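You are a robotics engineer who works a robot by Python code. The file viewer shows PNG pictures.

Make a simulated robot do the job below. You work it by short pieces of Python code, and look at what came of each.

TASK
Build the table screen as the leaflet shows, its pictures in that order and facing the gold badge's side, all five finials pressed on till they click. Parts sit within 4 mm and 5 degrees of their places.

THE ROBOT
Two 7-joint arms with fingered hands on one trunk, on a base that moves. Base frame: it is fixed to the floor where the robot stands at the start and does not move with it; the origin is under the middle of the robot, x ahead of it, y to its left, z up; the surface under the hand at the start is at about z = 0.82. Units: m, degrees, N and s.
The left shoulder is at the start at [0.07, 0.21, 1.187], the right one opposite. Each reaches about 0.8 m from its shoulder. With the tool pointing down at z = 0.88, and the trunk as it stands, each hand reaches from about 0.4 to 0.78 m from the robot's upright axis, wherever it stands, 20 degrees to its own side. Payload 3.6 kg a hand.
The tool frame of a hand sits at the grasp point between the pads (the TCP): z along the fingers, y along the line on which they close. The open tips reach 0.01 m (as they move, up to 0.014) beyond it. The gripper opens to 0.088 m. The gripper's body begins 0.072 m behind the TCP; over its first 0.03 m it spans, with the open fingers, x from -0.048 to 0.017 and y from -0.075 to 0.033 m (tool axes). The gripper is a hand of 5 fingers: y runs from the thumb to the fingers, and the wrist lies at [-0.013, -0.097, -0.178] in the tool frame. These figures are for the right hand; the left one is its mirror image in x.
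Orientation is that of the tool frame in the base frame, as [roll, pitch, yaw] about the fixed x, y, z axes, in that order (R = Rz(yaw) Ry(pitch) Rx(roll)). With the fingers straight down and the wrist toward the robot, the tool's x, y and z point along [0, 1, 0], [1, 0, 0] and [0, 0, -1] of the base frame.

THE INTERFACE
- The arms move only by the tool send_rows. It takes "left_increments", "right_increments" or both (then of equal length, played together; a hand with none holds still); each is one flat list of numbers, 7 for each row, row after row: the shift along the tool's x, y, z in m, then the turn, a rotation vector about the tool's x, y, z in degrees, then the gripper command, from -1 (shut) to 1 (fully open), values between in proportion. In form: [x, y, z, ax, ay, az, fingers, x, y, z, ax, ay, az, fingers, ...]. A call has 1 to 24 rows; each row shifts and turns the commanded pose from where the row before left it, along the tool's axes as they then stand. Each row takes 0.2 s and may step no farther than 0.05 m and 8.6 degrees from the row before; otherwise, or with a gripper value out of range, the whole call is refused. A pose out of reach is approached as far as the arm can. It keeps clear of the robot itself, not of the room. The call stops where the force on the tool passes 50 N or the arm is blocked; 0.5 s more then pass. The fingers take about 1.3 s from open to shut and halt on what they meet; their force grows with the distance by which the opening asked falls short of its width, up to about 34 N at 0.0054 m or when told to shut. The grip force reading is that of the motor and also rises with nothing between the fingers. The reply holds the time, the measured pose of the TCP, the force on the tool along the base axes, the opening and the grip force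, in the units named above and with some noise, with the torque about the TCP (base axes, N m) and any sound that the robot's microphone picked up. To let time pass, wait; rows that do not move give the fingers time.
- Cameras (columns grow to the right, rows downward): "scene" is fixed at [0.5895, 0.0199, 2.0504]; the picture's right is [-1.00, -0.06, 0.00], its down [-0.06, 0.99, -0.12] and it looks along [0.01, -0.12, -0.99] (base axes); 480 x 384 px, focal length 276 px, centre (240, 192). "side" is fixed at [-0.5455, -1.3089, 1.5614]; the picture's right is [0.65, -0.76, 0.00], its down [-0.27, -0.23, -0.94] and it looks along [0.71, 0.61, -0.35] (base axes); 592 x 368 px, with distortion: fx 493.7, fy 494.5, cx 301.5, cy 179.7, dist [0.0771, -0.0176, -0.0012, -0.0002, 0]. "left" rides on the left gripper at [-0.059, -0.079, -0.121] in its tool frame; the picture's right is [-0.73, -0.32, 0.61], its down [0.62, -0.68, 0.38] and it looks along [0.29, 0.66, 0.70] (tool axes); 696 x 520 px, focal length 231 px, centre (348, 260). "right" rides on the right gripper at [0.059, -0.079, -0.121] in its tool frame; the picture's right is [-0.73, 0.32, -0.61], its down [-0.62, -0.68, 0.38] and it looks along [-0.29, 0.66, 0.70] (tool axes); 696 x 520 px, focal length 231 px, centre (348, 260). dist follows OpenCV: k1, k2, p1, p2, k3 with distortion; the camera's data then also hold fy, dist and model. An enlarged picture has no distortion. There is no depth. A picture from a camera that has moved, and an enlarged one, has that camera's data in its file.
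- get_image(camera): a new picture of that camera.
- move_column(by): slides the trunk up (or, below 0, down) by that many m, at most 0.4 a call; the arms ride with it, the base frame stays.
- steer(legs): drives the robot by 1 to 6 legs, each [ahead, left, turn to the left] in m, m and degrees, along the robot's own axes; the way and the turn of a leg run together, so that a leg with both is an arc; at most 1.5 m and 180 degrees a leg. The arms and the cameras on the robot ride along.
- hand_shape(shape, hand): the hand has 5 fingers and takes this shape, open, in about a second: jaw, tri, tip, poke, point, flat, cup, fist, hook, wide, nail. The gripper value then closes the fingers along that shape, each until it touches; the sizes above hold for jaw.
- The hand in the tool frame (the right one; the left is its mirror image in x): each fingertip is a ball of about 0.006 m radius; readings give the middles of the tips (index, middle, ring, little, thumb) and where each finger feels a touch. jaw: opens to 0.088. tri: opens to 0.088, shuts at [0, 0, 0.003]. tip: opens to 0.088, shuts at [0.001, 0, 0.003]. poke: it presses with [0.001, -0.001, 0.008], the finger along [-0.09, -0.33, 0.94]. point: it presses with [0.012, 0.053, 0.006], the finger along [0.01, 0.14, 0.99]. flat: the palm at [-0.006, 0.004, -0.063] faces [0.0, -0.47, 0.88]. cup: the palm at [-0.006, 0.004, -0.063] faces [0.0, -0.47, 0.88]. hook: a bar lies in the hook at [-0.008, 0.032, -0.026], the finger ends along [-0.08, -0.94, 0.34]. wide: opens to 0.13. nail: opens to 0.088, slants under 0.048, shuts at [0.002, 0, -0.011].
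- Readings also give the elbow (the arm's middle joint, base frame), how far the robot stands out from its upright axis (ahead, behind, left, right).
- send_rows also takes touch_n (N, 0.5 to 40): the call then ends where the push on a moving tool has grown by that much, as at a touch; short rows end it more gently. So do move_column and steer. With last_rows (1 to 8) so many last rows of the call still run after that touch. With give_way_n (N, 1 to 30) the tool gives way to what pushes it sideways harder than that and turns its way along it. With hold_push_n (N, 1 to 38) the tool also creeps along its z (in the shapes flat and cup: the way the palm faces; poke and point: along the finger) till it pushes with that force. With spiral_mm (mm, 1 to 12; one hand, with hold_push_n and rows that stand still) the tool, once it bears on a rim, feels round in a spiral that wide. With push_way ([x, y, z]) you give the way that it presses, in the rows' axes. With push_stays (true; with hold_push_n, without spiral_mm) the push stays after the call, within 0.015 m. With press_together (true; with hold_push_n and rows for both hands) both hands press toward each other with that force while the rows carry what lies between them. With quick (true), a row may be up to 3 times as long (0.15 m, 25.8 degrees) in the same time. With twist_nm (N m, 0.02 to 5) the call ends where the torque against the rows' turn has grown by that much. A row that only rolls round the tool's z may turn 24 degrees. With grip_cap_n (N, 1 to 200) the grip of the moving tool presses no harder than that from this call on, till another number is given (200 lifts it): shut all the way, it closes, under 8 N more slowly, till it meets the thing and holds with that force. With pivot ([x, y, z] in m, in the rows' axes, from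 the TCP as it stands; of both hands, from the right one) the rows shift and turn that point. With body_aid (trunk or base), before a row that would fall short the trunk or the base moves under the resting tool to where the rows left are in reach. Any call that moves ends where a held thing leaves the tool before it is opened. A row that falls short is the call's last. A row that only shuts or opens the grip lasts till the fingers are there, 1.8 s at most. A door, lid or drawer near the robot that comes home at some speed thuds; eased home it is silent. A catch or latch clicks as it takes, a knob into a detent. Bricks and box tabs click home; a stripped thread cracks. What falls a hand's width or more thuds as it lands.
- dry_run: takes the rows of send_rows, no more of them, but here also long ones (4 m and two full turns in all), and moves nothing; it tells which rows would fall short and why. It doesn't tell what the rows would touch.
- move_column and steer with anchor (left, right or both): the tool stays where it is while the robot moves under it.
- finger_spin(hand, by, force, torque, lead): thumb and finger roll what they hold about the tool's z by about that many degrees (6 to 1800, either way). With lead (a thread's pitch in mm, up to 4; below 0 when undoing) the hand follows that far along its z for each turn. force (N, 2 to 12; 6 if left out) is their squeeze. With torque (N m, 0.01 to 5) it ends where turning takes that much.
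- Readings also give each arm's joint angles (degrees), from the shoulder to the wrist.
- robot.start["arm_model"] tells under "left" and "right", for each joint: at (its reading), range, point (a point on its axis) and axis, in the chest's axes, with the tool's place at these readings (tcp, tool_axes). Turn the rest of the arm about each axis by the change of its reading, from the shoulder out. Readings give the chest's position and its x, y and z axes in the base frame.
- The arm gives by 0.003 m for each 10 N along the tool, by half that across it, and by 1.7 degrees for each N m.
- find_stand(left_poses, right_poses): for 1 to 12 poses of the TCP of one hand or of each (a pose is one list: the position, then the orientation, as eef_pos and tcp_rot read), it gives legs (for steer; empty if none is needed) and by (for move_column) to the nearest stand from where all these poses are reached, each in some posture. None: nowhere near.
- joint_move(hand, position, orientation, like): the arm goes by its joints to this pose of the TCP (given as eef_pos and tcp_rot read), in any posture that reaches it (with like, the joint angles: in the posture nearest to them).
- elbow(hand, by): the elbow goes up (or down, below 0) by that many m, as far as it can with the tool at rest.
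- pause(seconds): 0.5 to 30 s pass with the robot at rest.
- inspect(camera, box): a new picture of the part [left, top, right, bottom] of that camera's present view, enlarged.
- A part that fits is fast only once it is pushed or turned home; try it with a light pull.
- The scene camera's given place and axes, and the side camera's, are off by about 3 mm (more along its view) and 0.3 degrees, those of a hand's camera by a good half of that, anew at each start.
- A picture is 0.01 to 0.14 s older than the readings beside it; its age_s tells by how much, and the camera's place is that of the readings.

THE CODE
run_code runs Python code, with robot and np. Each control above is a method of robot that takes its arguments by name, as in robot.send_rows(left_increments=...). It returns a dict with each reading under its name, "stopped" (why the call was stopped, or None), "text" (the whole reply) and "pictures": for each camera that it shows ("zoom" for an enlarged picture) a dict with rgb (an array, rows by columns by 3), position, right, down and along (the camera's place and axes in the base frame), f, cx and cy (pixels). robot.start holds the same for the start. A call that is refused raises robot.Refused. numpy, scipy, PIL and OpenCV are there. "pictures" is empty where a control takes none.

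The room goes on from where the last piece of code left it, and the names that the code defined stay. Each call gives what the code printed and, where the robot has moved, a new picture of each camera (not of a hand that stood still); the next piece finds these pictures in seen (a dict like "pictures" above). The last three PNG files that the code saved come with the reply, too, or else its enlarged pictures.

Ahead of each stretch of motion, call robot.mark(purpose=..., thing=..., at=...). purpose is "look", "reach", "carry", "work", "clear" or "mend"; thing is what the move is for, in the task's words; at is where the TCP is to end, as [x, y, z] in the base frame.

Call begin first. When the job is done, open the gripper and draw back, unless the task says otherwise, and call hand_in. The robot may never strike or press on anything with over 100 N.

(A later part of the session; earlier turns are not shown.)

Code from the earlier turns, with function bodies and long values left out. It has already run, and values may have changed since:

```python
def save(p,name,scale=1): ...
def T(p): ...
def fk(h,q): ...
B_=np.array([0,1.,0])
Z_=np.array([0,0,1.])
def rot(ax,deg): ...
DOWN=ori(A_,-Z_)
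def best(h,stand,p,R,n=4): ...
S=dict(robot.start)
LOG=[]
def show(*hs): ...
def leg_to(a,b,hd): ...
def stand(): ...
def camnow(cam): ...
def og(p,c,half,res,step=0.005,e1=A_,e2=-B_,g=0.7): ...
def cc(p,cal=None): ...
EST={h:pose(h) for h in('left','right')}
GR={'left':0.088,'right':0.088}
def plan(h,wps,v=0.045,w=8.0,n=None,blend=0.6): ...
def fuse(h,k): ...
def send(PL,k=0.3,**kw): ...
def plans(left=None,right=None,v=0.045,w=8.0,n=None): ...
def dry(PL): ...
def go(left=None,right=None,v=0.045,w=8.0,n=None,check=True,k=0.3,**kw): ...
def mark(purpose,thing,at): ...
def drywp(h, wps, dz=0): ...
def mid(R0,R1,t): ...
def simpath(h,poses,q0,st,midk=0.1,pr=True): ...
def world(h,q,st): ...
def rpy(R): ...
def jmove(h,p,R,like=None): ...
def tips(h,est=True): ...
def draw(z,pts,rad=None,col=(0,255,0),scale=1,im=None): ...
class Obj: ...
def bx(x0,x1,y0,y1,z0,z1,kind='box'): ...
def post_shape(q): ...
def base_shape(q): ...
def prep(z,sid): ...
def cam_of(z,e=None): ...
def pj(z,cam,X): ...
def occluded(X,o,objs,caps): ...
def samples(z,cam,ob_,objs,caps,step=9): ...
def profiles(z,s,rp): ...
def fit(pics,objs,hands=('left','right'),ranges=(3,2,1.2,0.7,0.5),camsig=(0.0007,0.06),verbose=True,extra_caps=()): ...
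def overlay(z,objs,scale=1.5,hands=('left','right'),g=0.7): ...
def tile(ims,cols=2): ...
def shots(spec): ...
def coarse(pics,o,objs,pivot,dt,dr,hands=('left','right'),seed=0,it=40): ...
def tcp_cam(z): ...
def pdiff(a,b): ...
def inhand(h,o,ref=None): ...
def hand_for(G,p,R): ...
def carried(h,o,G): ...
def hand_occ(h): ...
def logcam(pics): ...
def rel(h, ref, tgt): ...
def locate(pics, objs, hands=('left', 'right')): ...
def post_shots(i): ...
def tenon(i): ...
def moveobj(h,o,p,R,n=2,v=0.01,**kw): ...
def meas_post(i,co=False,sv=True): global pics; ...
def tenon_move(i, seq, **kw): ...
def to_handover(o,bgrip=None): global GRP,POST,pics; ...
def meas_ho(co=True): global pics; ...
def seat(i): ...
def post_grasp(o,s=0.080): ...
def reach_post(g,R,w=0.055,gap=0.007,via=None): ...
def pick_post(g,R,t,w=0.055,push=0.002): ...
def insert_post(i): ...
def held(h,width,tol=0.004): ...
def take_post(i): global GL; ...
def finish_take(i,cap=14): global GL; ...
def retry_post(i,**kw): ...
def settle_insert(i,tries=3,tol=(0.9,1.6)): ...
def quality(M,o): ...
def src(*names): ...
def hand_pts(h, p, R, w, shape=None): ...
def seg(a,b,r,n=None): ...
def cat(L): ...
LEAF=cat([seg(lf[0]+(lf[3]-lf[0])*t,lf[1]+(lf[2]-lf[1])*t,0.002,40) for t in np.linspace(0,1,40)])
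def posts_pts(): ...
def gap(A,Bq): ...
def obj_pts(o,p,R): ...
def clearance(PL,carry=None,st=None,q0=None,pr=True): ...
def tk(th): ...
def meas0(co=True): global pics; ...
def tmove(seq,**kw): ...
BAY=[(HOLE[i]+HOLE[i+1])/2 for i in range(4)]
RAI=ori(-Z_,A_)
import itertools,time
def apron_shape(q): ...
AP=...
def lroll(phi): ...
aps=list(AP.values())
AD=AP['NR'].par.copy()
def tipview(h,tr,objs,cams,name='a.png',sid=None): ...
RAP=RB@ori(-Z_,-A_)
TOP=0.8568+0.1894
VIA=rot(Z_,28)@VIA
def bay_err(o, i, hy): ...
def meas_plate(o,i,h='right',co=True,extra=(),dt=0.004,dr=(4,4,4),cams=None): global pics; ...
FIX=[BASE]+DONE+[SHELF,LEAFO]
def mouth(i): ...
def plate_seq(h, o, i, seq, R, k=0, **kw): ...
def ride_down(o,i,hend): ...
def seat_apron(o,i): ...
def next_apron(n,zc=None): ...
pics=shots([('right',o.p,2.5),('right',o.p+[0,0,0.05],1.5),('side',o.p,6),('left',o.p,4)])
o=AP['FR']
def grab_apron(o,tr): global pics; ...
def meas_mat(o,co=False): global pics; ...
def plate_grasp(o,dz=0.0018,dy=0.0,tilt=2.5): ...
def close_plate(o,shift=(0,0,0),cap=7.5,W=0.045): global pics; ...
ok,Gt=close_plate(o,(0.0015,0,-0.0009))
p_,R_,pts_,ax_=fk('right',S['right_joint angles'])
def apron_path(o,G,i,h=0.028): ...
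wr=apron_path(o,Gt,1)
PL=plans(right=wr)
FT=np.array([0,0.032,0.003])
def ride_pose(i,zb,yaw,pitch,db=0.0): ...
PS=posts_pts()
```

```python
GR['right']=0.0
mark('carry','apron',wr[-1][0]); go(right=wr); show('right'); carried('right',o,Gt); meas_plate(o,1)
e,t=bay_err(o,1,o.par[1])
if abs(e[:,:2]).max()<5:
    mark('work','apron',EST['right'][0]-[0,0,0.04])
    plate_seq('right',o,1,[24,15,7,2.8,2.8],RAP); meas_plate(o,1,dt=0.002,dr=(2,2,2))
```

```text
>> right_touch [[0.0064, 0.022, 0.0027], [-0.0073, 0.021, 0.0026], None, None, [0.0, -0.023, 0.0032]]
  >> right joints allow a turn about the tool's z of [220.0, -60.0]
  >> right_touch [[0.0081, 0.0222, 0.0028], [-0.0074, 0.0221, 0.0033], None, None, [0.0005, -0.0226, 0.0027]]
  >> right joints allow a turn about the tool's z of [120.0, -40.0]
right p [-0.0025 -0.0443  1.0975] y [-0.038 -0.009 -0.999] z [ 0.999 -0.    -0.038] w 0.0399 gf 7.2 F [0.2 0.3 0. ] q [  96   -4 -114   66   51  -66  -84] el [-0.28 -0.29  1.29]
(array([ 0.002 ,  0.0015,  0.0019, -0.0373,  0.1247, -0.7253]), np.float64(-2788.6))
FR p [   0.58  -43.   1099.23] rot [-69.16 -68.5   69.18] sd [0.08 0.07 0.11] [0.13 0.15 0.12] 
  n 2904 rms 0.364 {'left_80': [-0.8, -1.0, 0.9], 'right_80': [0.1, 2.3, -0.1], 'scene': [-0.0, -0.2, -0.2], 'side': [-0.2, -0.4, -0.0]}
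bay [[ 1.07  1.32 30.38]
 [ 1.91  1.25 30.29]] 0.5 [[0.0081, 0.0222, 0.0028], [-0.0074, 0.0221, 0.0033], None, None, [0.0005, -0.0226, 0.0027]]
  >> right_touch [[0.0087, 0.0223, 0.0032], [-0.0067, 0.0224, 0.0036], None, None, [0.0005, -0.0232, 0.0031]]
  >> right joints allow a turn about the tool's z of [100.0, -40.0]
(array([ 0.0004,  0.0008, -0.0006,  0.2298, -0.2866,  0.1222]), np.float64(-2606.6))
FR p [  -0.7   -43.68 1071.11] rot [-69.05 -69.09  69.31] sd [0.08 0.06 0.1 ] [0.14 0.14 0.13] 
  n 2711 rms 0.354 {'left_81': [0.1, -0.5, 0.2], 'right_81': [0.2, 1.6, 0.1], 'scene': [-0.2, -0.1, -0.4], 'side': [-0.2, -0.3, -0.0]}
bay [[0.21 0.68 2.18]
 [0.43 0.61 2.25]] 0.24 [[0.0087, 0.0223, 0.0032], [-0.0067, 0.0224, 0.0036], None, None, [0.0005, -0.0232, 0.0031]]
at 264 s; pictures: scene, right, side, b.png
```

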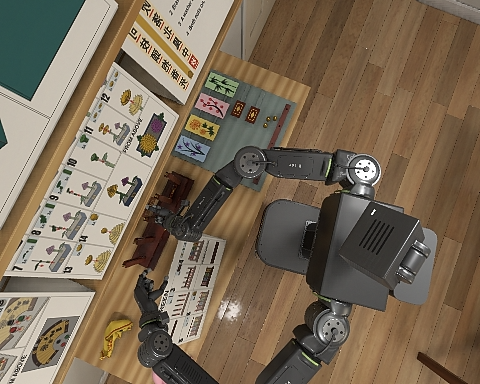

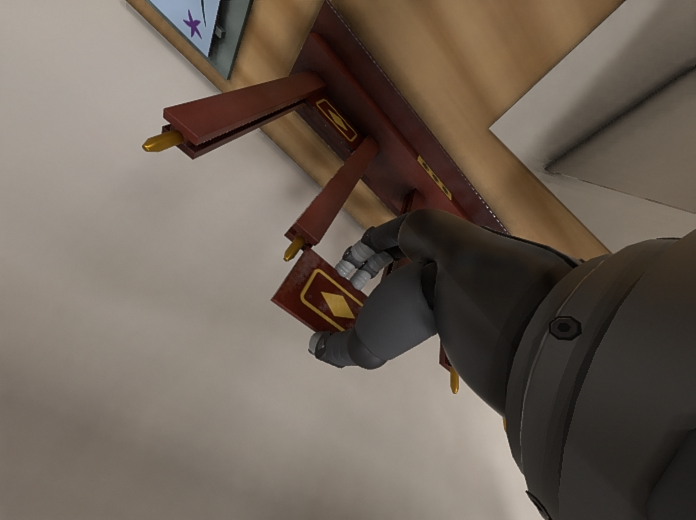

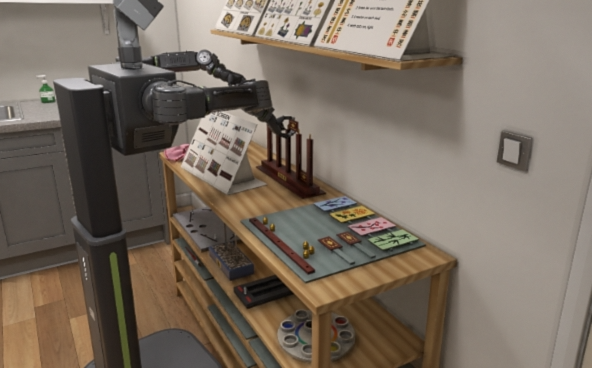

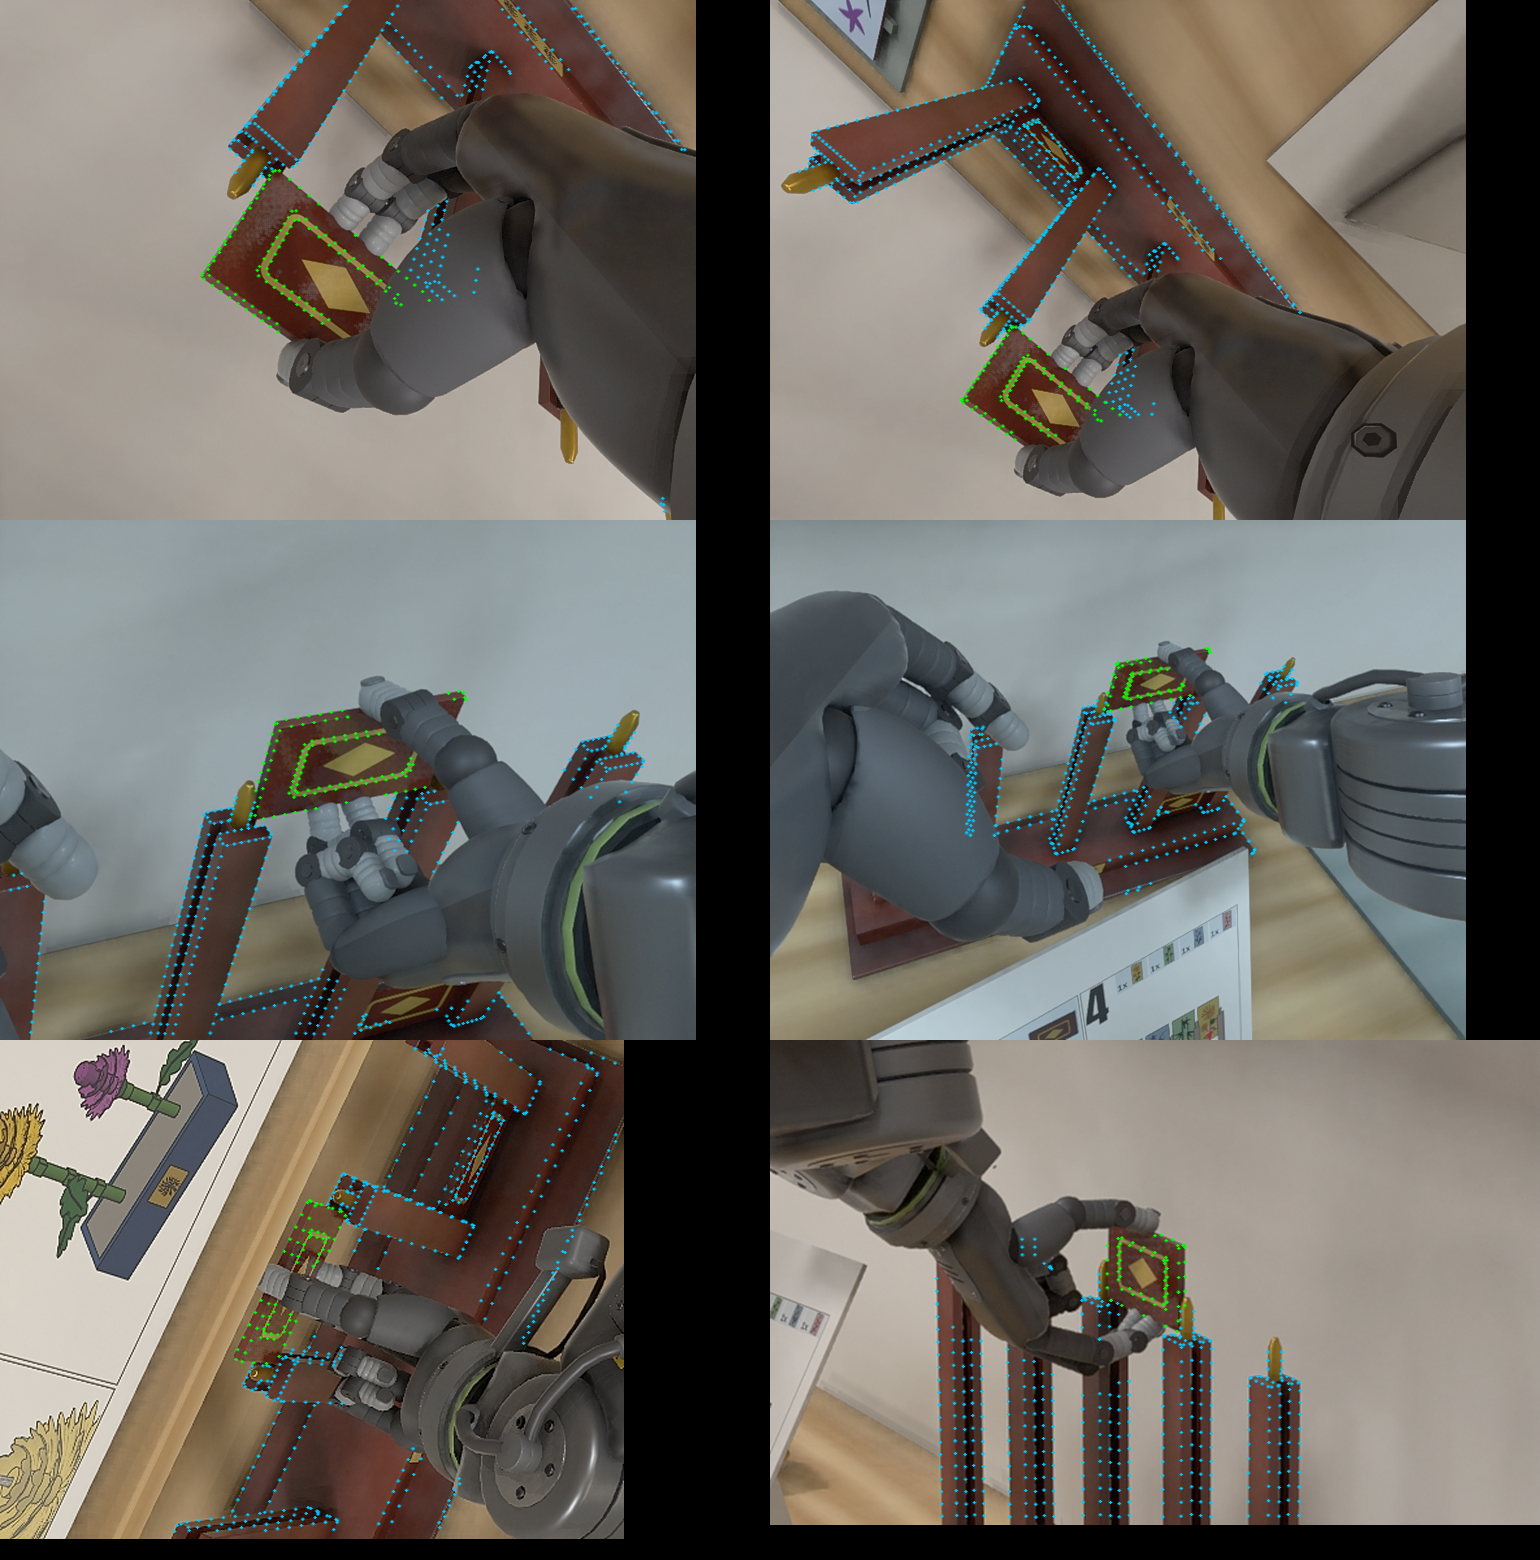

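```python
r=plate_seq('right',o,1,[1.6,0.8,-0.8,-3,-7,-11],RAP,touch_n=3); show('right'); meas_plate(o,1,dt=0.003,dr=(2,2,2))
e,t=bay_err(o,1,o.par[1]); assert e[:,2].max()<-7
def ride(i,yaw,pitch,db,zb,z1=1.015):
    p0,R0=EST['right']; off=EST['right'][0]-tcp_cam(pics[0])[0]+[0.0015,0,0]
    pa_,Ra_=ride_pose(i,z1,yaw,pitch,db); pb_,Rb_=ride_pose(i,zb,yaw,pitch,db); wp=[]
    tip0=p0+R0@FT; tip1=pa_+off+Ra_@FT
    for t in (0.33,0.66,1): R=mid(R0,Ra_,t); wp.append((tip0+(tip1-tip0)*[t,t,t*t]-R@FT,R,0.054))
    PL={'right':[(p0,R0,0.054)]+[(p,R,0.054) for p,R,w in plan('right',wp+[(pb_+off,Rb_)],v=0.018,w=5)]}
    res,_=clearance(PL); print(dry(PL)); return PL,res
PL,res=ride(1,17,0,-0.007,0.90)
```

```text
>> right_touch [[0.0076, 0.0215, 0.003], [-0.0083, 0.0221, 0.0032], None, None, [0.0006, -0.0229, 0.0037]]
  >> right joints allow a turn about the tool's z of [110.0, -40.0]
right p [-0.005  -0.0466  1.0564] y [-0.022 -0.013 -1.   ] z [ 1.     0.017 -0.023] w 0.0398 gf 7.9 F [ 0.2 -0.2 -0.1] q [  83   -1 -102   65   34  -70  -88] el [-0.28 -0.3   1.23]
(array([-0.0005, -0.    , -0.0005,  0.7138, -0.7026,  0.8118]), np.float64(-2430.0))
FR p [  -1.66  -44.44 1057.51] rot [-68.61 -70.33  69.29] sd [0.08 0.06 0.09] [0.15 0.14 0.14] 
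  n 2622 rms 0.352 {'left_82': [0.1, -0.5, 0.3], 'right_82': [1.4, 1.6, -0.2], 'scene': [-0.1, -0.1, -0.4], 'side': [-0.1, -0.3, -0.1]}
bay [[  0.01   0.14 -11.79]
 [ -0.89   0.07 -10.99]] -0.26 [[0.0076, 0.0215, 0.003], [-0.0083, 0.0221, 0.0032], None, None, [0.0006, -0.0229, 0.0037]]
n 12 {'Ljm': (26, 11), 'Rjm': (12, 0), 'Rleaf': (6, 0), 'Rpost': (7, 8), 'Rtable': (47, 11)} {'right': [59, 3, -88, 56, 10, -47, -103]}
every row is in reach
at 267 s; pictures: scene, right, side, b.png
```

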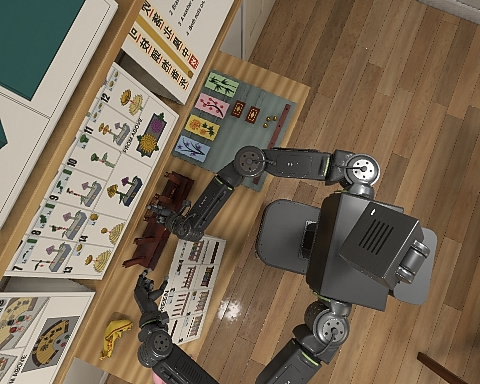

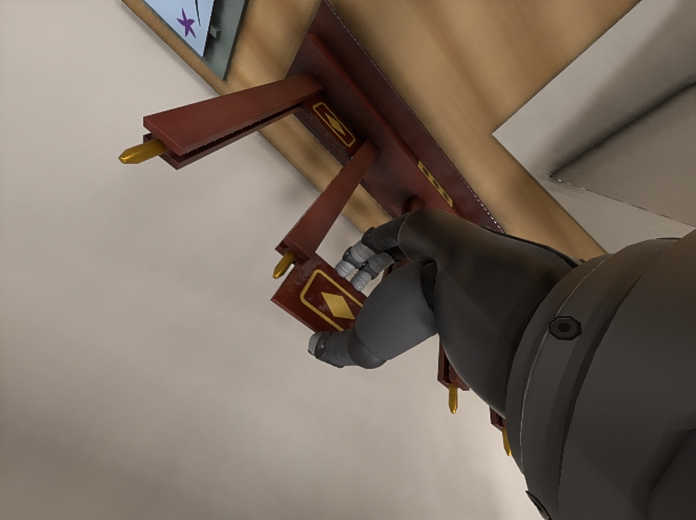

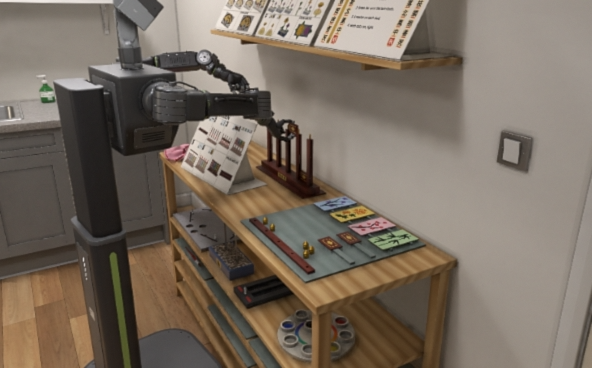

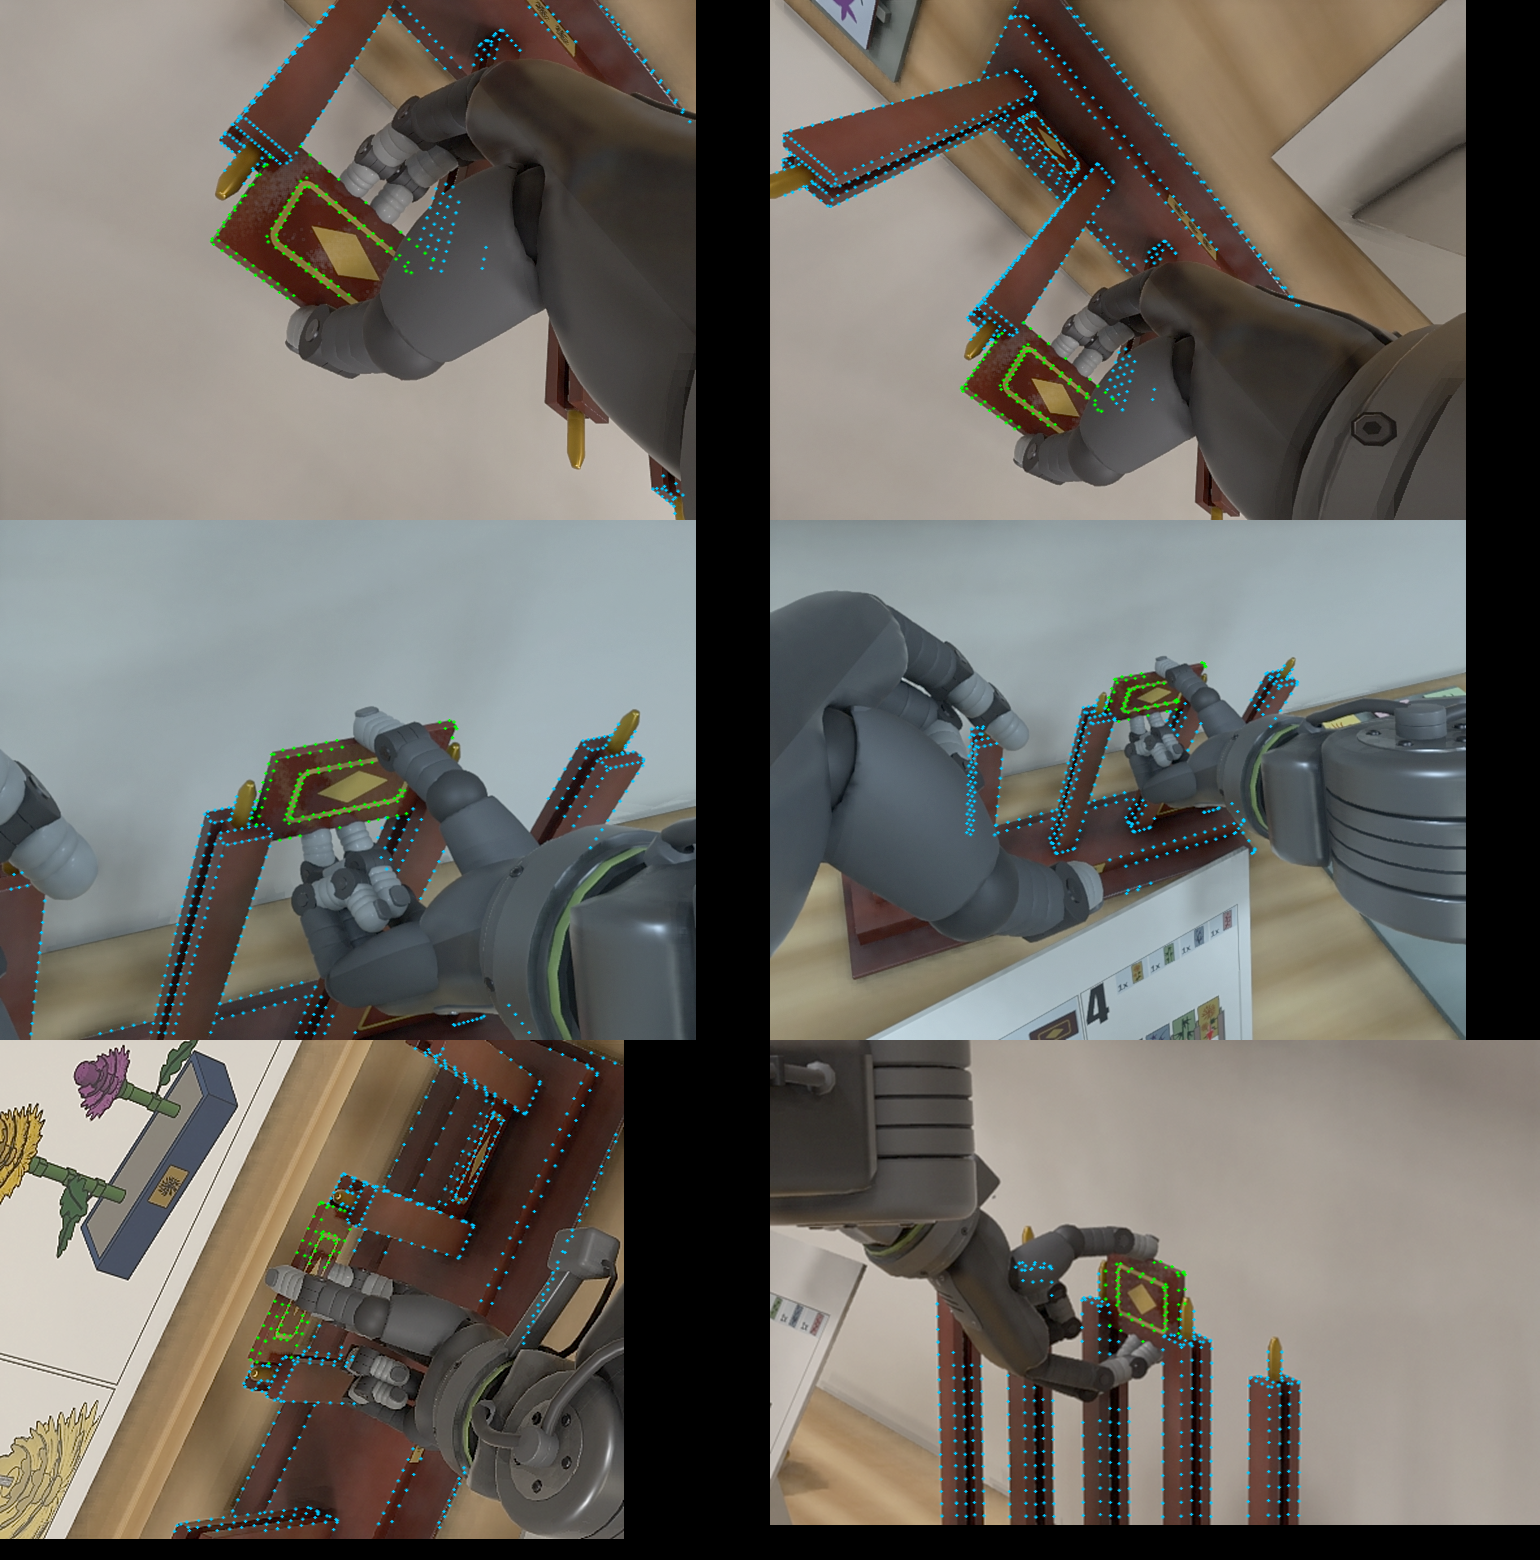

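```python
send(PL,k=0); show('right')
p0,R0=EST['right']; mark('clear','apron',p0-R0[:,2]*0.028)
go(right=[(p0-R0[:,2]*0.028+[0,0,0.002],R0,0.056)],v=0.015,k=0,check=False)
def check_seated(o,i):
    global pics
    seat_apron(o,i); o.st=0.003; o.sr=2
    pics=shots([('right',o.p,2.5),('right',o.p+[0,0,0.05],1.5),('side',o.p,6),('left',o.p,4),('scene',o.p,6)]); locate(pics,FIX); fit(pics,FIX,ranges=(2,1.2,0.7,0.5)); o.st=None; print((o.p-BAY[i])*1000)
    save(tile([overlay(z,FIX,1.1) for z in pics[:4]]),'a.png'); aps.remove(o)
check_seated(o,1)
T1=[([-0.104,-0.597,0.841],DOWN),([0,0.132,1.13],RAI),([0,0.132,1.055],RAI),ride_pose(3,0.96,15,25),ride_pose(3,0.93,15,33),ride_pose(2,0.93,15,33)]
for hd,b0,zc in itertools.product((8,16,24),(-0.09,-0.05,-0.01),(1.2,1.275)):
    a0=-0.38-0.03-max(0.25,0.19*np.cos(np.radians(hd))+0.14*np.sin(np.radians(hd))+0.06)
    r=[best('right',(a0,b0,hd,zc),p,R) for p,R in T1]
    print(hd,round(a0,3),b0,zc,[round(-x[1]) if x[0]==0 else -round(x[0]*1000) for x in r],[int(x[2][3]) for x in r])
```

```text
>> right joints allow a turn about the tool's z of [110.0, -50.0]
right p [-0.0055 -0.0545  0.9276] y [-0.004  0.001 -1.   ] z [ 0.957  0.289 -0.003] w 0.0557 gf 0.0 F [ 0.3  0.4 -0.4] q [  70    4 -108   60   18  -47  -88] el [-0.29 -0.33  1.16]
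  >> right joints allow a turn about the tool's z of [140.0, -70.0]
FR p [ -1.78 -43.18 879.35] rot [-69.45 -69.46  69.48] sd [0.08 0.07 0.11] [0.2  0.2  0.13] 
  n 3085 rms 0.325 {'left_83': [0.4, -0.6, -0.2], 'right_83': [1.4, 1.9, 0.6], 'scene': [0.1, -0.3, -0.5], 'side': [-0.0, 0.1, -0.2]}
[-0.2562  1.1    22.5521]
8 -0.678 -0.09 1.2 [55, -1, -2, -20, -119, 10] [66, 32, 32, 18, 10, 22]
8 -0.678 -0.09 1.275 [51, -2, -10, -30, -66, -12] [52, 32, 29, 17, 10, 26]
8 -0.678 -0.05 1.2 [51, 11, 11, 5, -70, 15] [55, 51, 51, 23, 22, 43]
8 -0.678 -0.05 1.275 [35, 11, 9, -9, -45, 18] [37, 51, 44, 2, 8, 31]
8 -0.678 -0.01 1.2 [37, 11, 12, 17, -1, 16] [38, 64, 64, 45, 11, 54]
8 -0.678 -0.01 1.275 [-17, 12, 13, 15, -16, 20] [24, 64, 58, 37, 27, 46]
16 -0.691 -0.09 1.2 [56, 10, 11, -2, -33, 14] [66, 46, 45, 11, 22, 42]
16 -0.691 -0.09 1.275 [51, 11, 11, -15, -45, 20] [52, 45, 37, 26, 10, 30]
16 -0.691 -0.05 1.2 [49, 10, 10, 17, -5, 15] [54, 61, 60, 42, 16, 54]
16 -0.691 -0.05 1.275 [34, 10, 12, 19, -23, 20] [36, 60, 55, 33, 2, 46]
16 -0.691 -0.01 1.2 [35, 10, 10, 17, 14, 16] [36, 72, 71, 56, 39, 62]
16 -0.691 -0.01 1.275 [-24, 10, 11, 22, 19, 21] [25, 71, 67, 49, 24, 56]
24 -0.701 -0.09 1.2 [25, 9, 9, 16, -7, 15] [65, 59, 58, 41, 17, 55]
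24 -0.701 -0.09 1.275 [50, 9, 11, 22, -21, 19] [51, 58, 52, 31, 27, 47]
24 -0.701 -0.05 1.2 [22, 9, 9, 16, 14, 16] [52, 71, 70, 56, 39, 64]
24 -0.701 -0.05 1.275 [31, 9, 10, 21, 20, 20] [33, 70, 65, 49, 25, 57]
24 -0.701 -0.01 1.2 [31, 9, 9, 17, 15, 16] [32, 80, 80, 66, 53, 71]
24 -0.701 -0.01 1.275 [-26, 9, 9, 21, 19, 21] [4, 80, 75, 61, 45, 65]
at 271 s; pictures: scene, right, side, a.png
```

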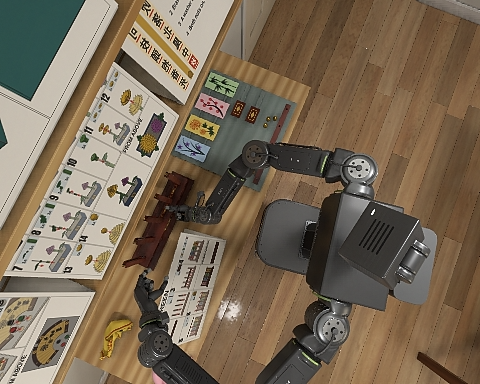

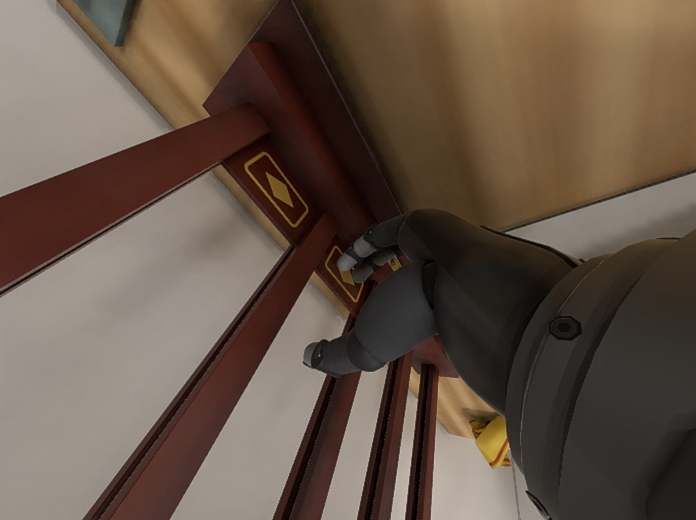

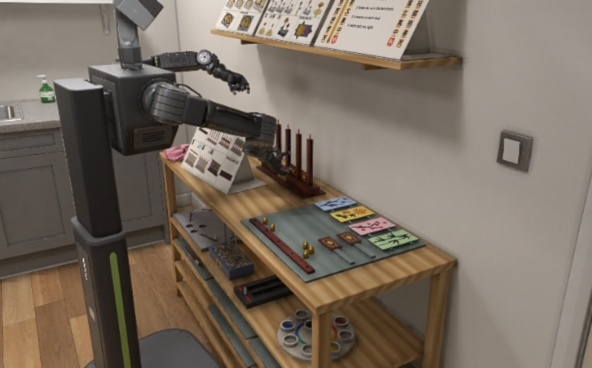

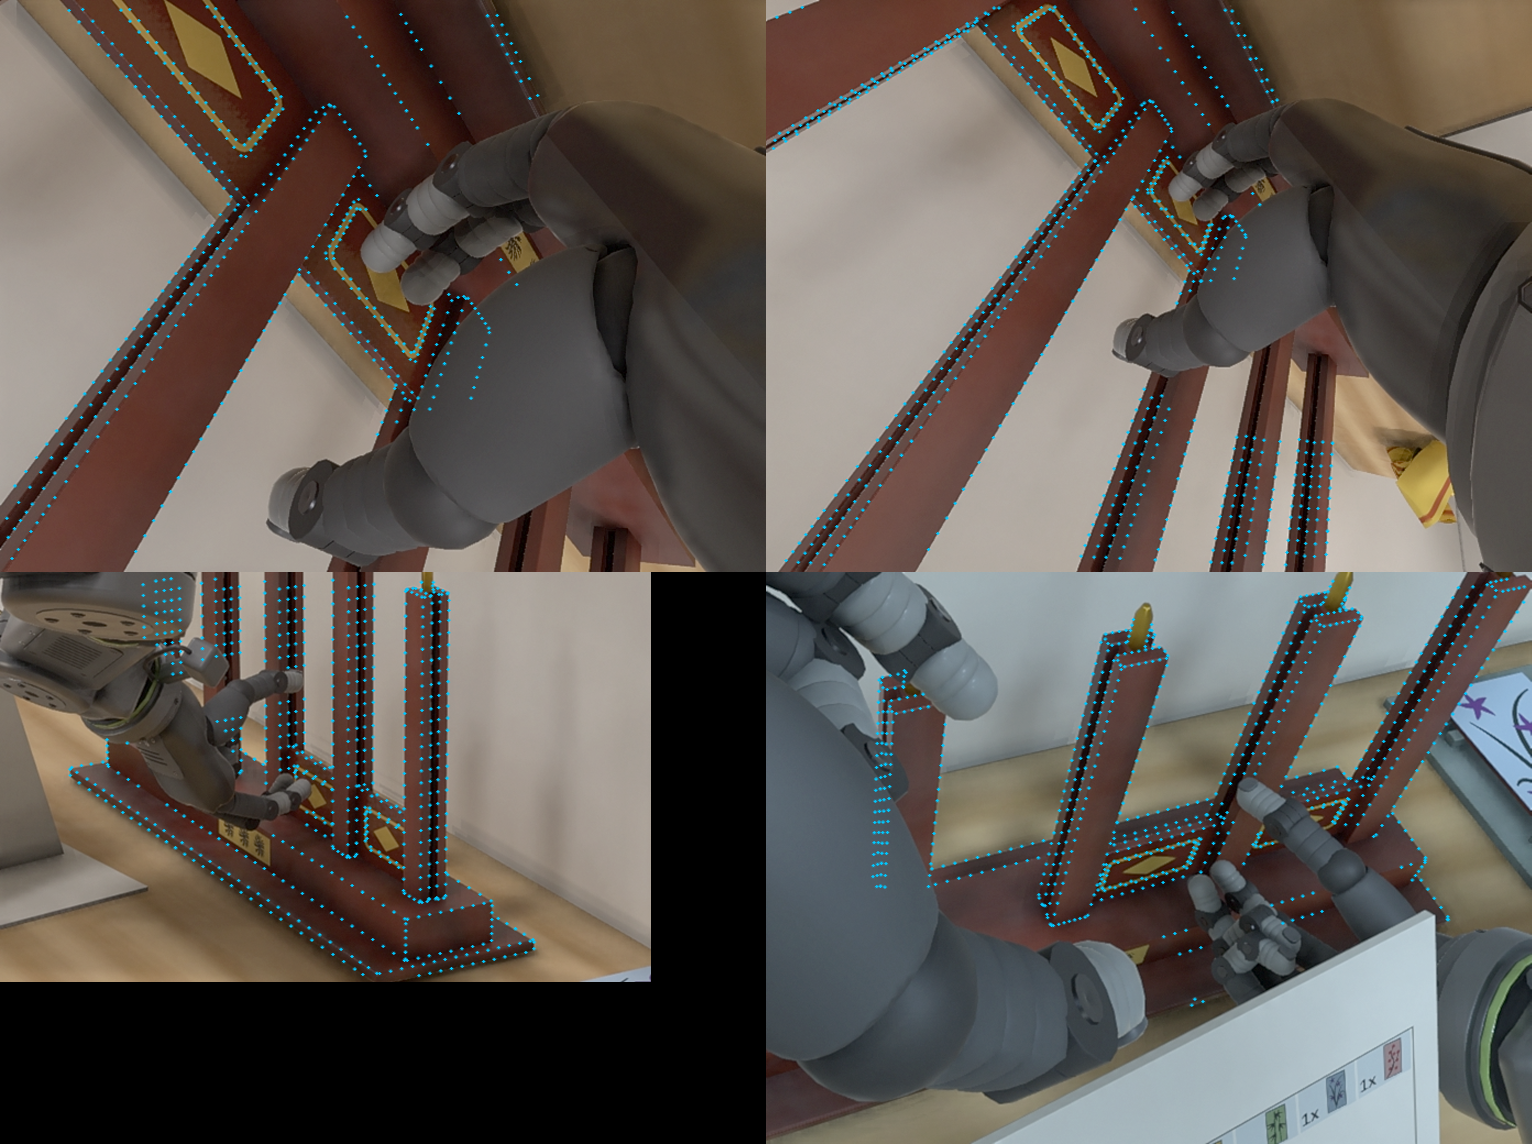

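```python
z=camnow('scene'); z['cam']='scene'; print(T(z['position']))
save(og(cc(z),[-0.55,-0.19,0.25],(0.3,0.36),0.0008,0.05),'a.png')
```

```text
[-0.3163 -0.1129  2.0504]
at 271 s; pictures: a.png
```

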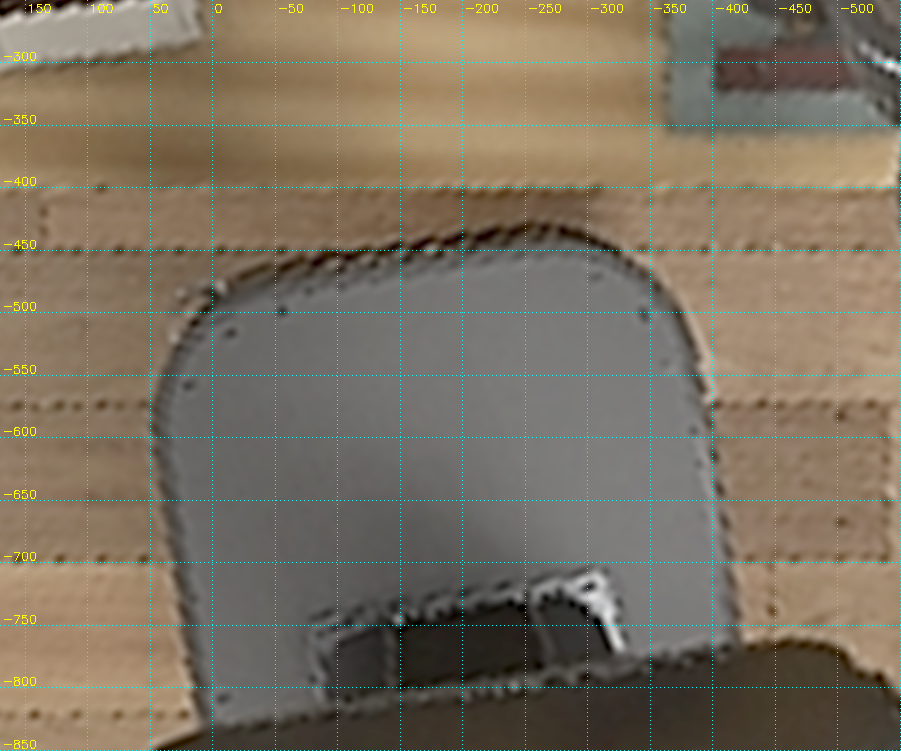

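```python
o=AP['FL']; OFFM=np.array([-0.0015,0.001,0.001])
def next_apron(n,first):
    ga,Ra=plate_grasp(n); ga=ga+OFFM
    return first+[([-0.12,-0.38,1.0],VIA,0.088),(ga+[0.0,0.04,0.09],mid(Ra,VIA,0.2),0.07),(ga+[0,0,0.04],Ra,0.058),(ga+[0,0,0.014],Ra,0.058)]
p0,R0=EST['right']
wr=next_apron(o,[([-0.055,-0.11,0.95],mid(VIA,R0,0.9),0.07),([-0.075,-0.19,0.98],mid(VIA,R0,0.65),0.088)]); PL=plans(right=wr); res,_=clearance(PL)
assert res['Rleaf'][0]>0.015 and res['Rpost'][0]>0.01
mark('reach','apron',wr[-1][0]); go(right=wr); show('right'); tr=meas_mat(o)
def lower_to(o,tr,w=0.054):
    ga,Ra=plate_grasp(o,dz=0.0013,dy=0.0005); pc,Rc=rel('right',tr,(ga,Ra))
    send({'right':[(pc+[0,0,0.007],Rc,w),(pc+[0,0,0.0015],Rc,w),(pc,Rc,w)]},k=0); show('right'); return meas_mat(o)
tr=lower_to(o,tr)
```

```text
n 26 {'Ljm': (25, 25), 'Rjm': (15, 4), 'Rleaf': (50, 0), 'Rpost': (15, 0), 'Rtable': (12, 25)} {'right': [28, 69, -54, 80, 52, -26, 33]}
  >> right joints allow a turn about the tool's z of [70.0, 0.0]
  >> right joints allow a turn about the tool's z of [130.0, 0.0]
right p [-0.1044 -0.595   0.8544] y [0.999 0.005 0.042] z [ 0.042 -0.002 -0.999] w 0.0604 gf 0.1 F [0.4 0.3 0.6] q [ 42  73 -76  81  50 -22  43] el [-0.45 -0.65  1.19]
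FL p [-103.27 -595.8   837.3 ] rot [ -0.48   0.27 -90.01] sd [0.09 0.08 0.08] [0.12 0.17 0.12] 
  n 773 rms 0.325 {'right_84': [-0.8, 0.4, 1.6], 'scene': [0.4, 0.7, 0.3], 'side': [-0.6, -0.8, -0.7]}
in tool [ 0.6 -2.2 14.6] off (array([ 2.78, -1.56, -2.21]), array([-0.07, -0.05, -0.1 ])) 
 tips in plate [[-6.6, 36.3, 12.7], [7.8, 35.7, 14.1], [0.4, -34.0, 10.6]]
  >> right joints allow a turn about the tool's z of [130.0, 0.0]
right p [-0.1052 -0.5953  0.8424] y [0.999 0.005 0.042] z [ 0.042 -0.002 -0.999] w 0.0561 gf 0.3 F [-0.7 -0.2  0.2] q [ 41  72 -75  80  48 -21  45] el [-0.45 -0.65  1.18]
FL p [-103.31 -595.74  837.28] rot [ -0.49   0.18 -90.  ] sd [0.1  0.08 0.09] [0.13 0.17 0.14] 
  n 728 rms 0.317 {'right_85': [-0.9, -0.1, 1.2], 'scene': [0.4, 0.6, 0.1], 'side': [-0.3, -0.6, -0.8]}
in tool [-1.1 -0.3  1.7] off (array([ 2.44, -0.45, -1.89]), array([-0.07, -0.02,  0.07])) 
 tips in plate [[-7.6, 33.3, -0.0], [5.8, 33.3, -0.4], [-0.5, -32.5, -3.1]]
at 280 s; pictures: scene, right, side, b.png
```

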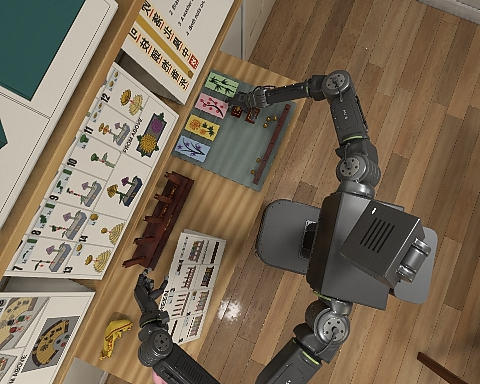

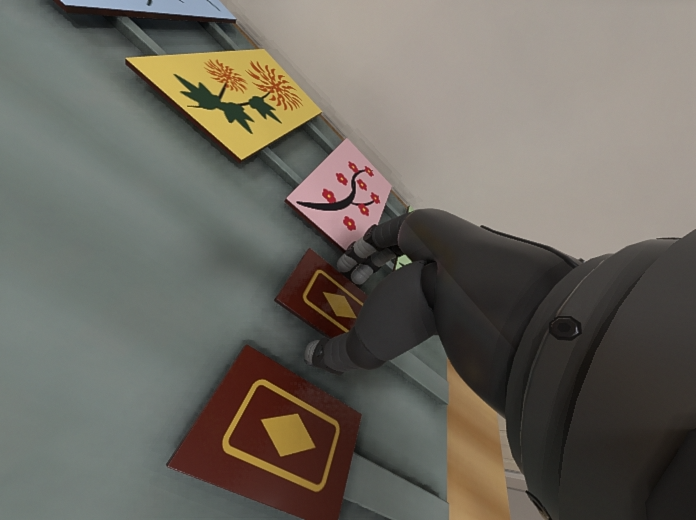

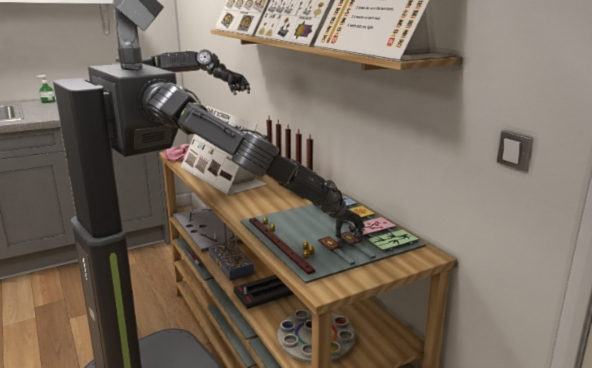

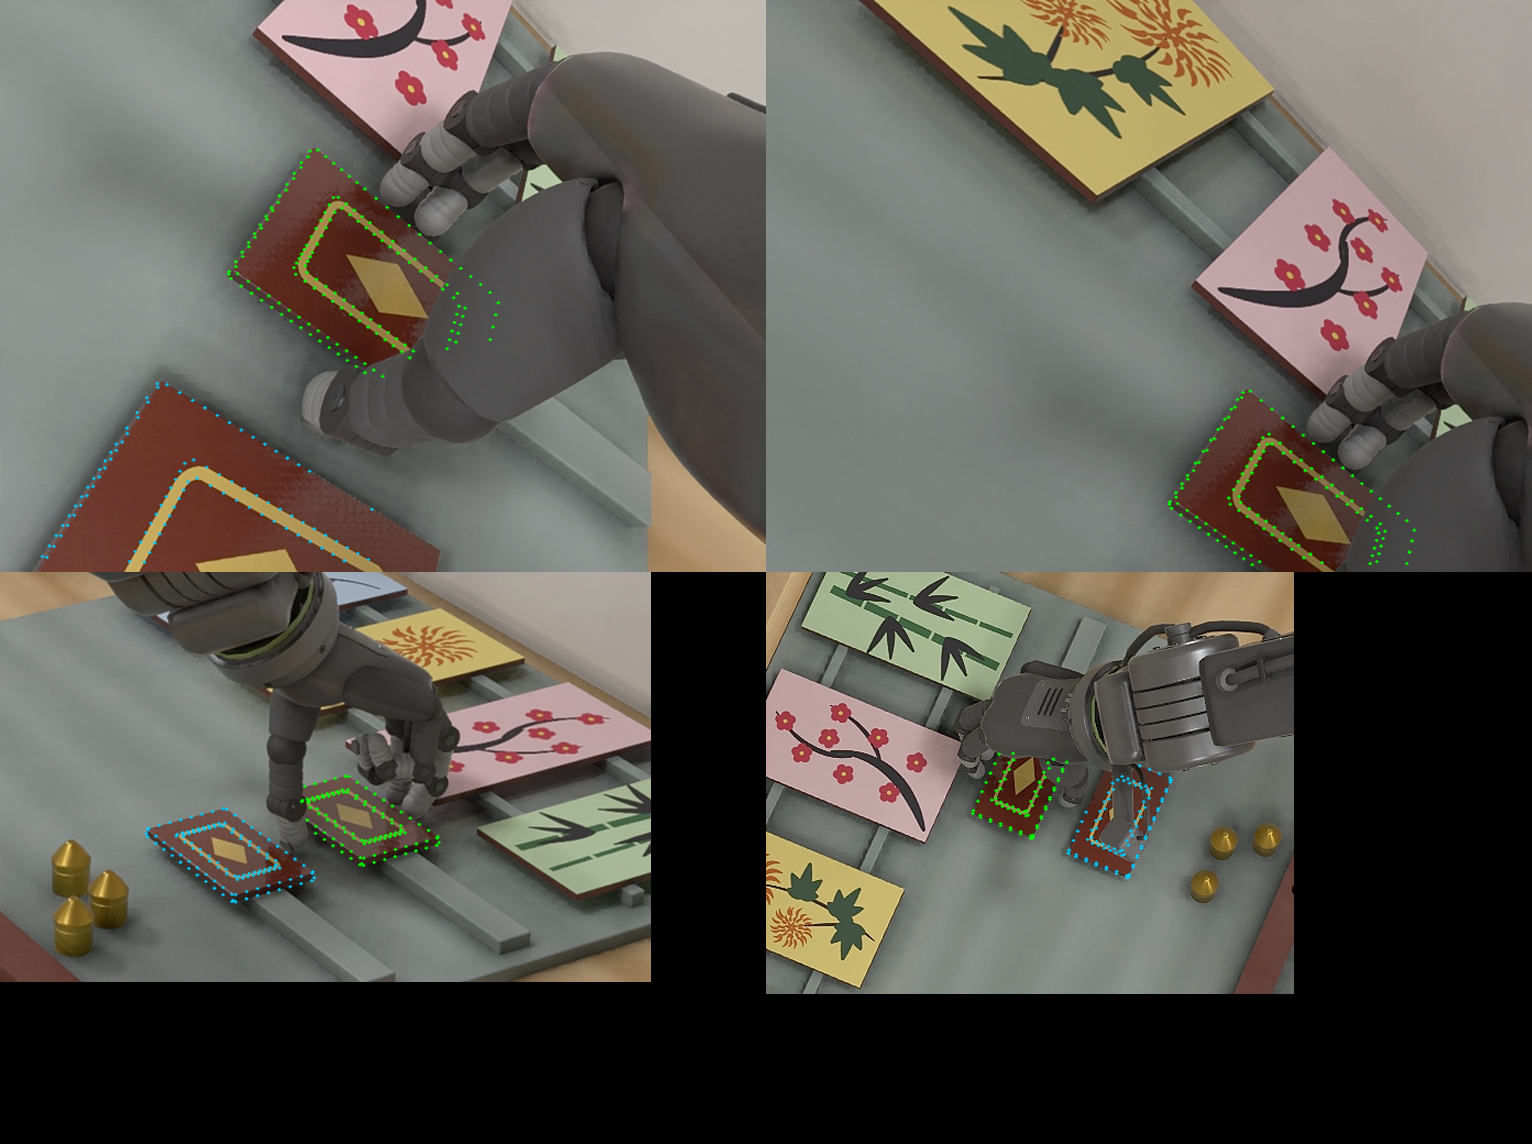

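```python
ok,Gt=close_plate(o,(0,0,0.0003)); assert ok
STB=(-0.70,-0.05,24.0,stand()[3])
def ridden(p,R,s0,s1):
    Rz=rot(Z_,s1[2]-s0[2]); return Rz@(np.array(p)-[s0[0],s0[1],s0[3]])+[s1[0],s1[1],s1[3]],Rz@R
p0,R0=EST['right']; w1=[(p0+[0,0,0.035],R0),([-0.12,-0.58,0.93],mid(R0,VIA,0.25)),([-0.15,-0.55,1.01],rot(Z_,-15)@mid(R0,VIA,0.8))]
GR['right']=0.0; PL=plans(right=w1); res,q1=clearance(PL,('right',o,Gt)); print(dry(PL))
E0=dict(EST); s0=stand()
EST['right']=ridden(*w1[-1],s0,STB); EST['left']=ridden(*E0['left'],s0,STB); print(EST['right'][0],EST['left'][0])
def apron_path2(G,i,h=0.028):
    pr,Rr=hand_for(G,[BAY[i][0],BAY[i][1],TOP+h+AD[1]],RAP)
    return [([-0.07,-0.19,1.10],mid(VIA,Rr,0.4)),([-0.04,-0.08,1.145],mid(VIA,Rr,0.85)),(pr+[-0.02,-0.04,0.045],Rr),(pr+[-0.005,-0.005,0.025],Rr),(pr,Rr)]
for i in (2,3): clearance(plans(right=apron_path2(Gt,i)),('right',o,Gt),st=STB,q0=q1)
EST.update(E0); print(leg_to(*STB[:3]))
```

```text
>> left_mean force [0.03, -0.12, -0.02]
  >> right_mean force [0.14, 0.16, -0.4]
  >> right_touch [[0.0085, 0.019, 0.0026], [-0.0079, 0.0188, 0.003], None, None, [-0.0003, -0.0264, 0.0028]]
  >> right joints allow a turn about the tool's z of [130.0, 0.0]
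right p [-0.1051 -0.5951  0.8424] y [0.999 0.004 0.044] z [ 0.044 -0.002 -0.999] w 0.039 gf 7.5 F [ 0.5 -0.2  0.5] q [ 41  72 -75  80  48 -21  45] el [-0.45 -0.65  1.18]
FL p [-107.23 -595.77  837.54] rot [ -0.07   0.3  -89.92] sd [0.1  0.08 0.09] [0.13 0.19 0.15] 
  n 686 rms 0.317 {'right_86': [-1.1, -0.2, 1.3], 'scene': [0.4, 0.5, 0.0], 'side': [-0.3, -0.6, -0.8]}
ok True [-1.4 -4.4  1.1] [[-1.0, -0.001, -0.002], [-0.001, 0.999, 0.047], [0.002, 0.047, -0.999]] [[0.0078, 0.0229, 0.0029], [-0.0069, 0.0229, 0.003], [-0.0209, -0.0057, -0.0506], [-0.03, -0.0067, -0.0554], [0.0005, -0.0295, 0.0033]]
n 12 {'Ljm': (26, 11), 'Rjm': (23, 11), 'Rtable': (21, 0), 'o-table': (30, 0)} {'right': [40, 89, -61, 121, 33, -46, -9]}
every row is in reach
[-0.0957 -0.2565  1.01  ] [-0.2755  0.3891  1.1894]
n 15 {'Ljm': (25, 14), 'Rjm': (3, 9), 'Rleaf': (40, 14), 'Rpost': (23, 14), 'o-post': (7, 14)} {'right': [96, 29, -112, 89, 43, -71, -80]}
n 17 {'Ljm': (25, 16), 'Rjm': (3, 9), 'Rleaf': (42, 12), 'Rpost': (23, 16), 'o-post': (7, 16)} {'right': [94, 13, -111, 70, 48, -70, -83]}
[0.01616982262933898, 0.14003485697839696, 15.600000000000003]
at 282 s; pictures: scene, right, side, a.png
```

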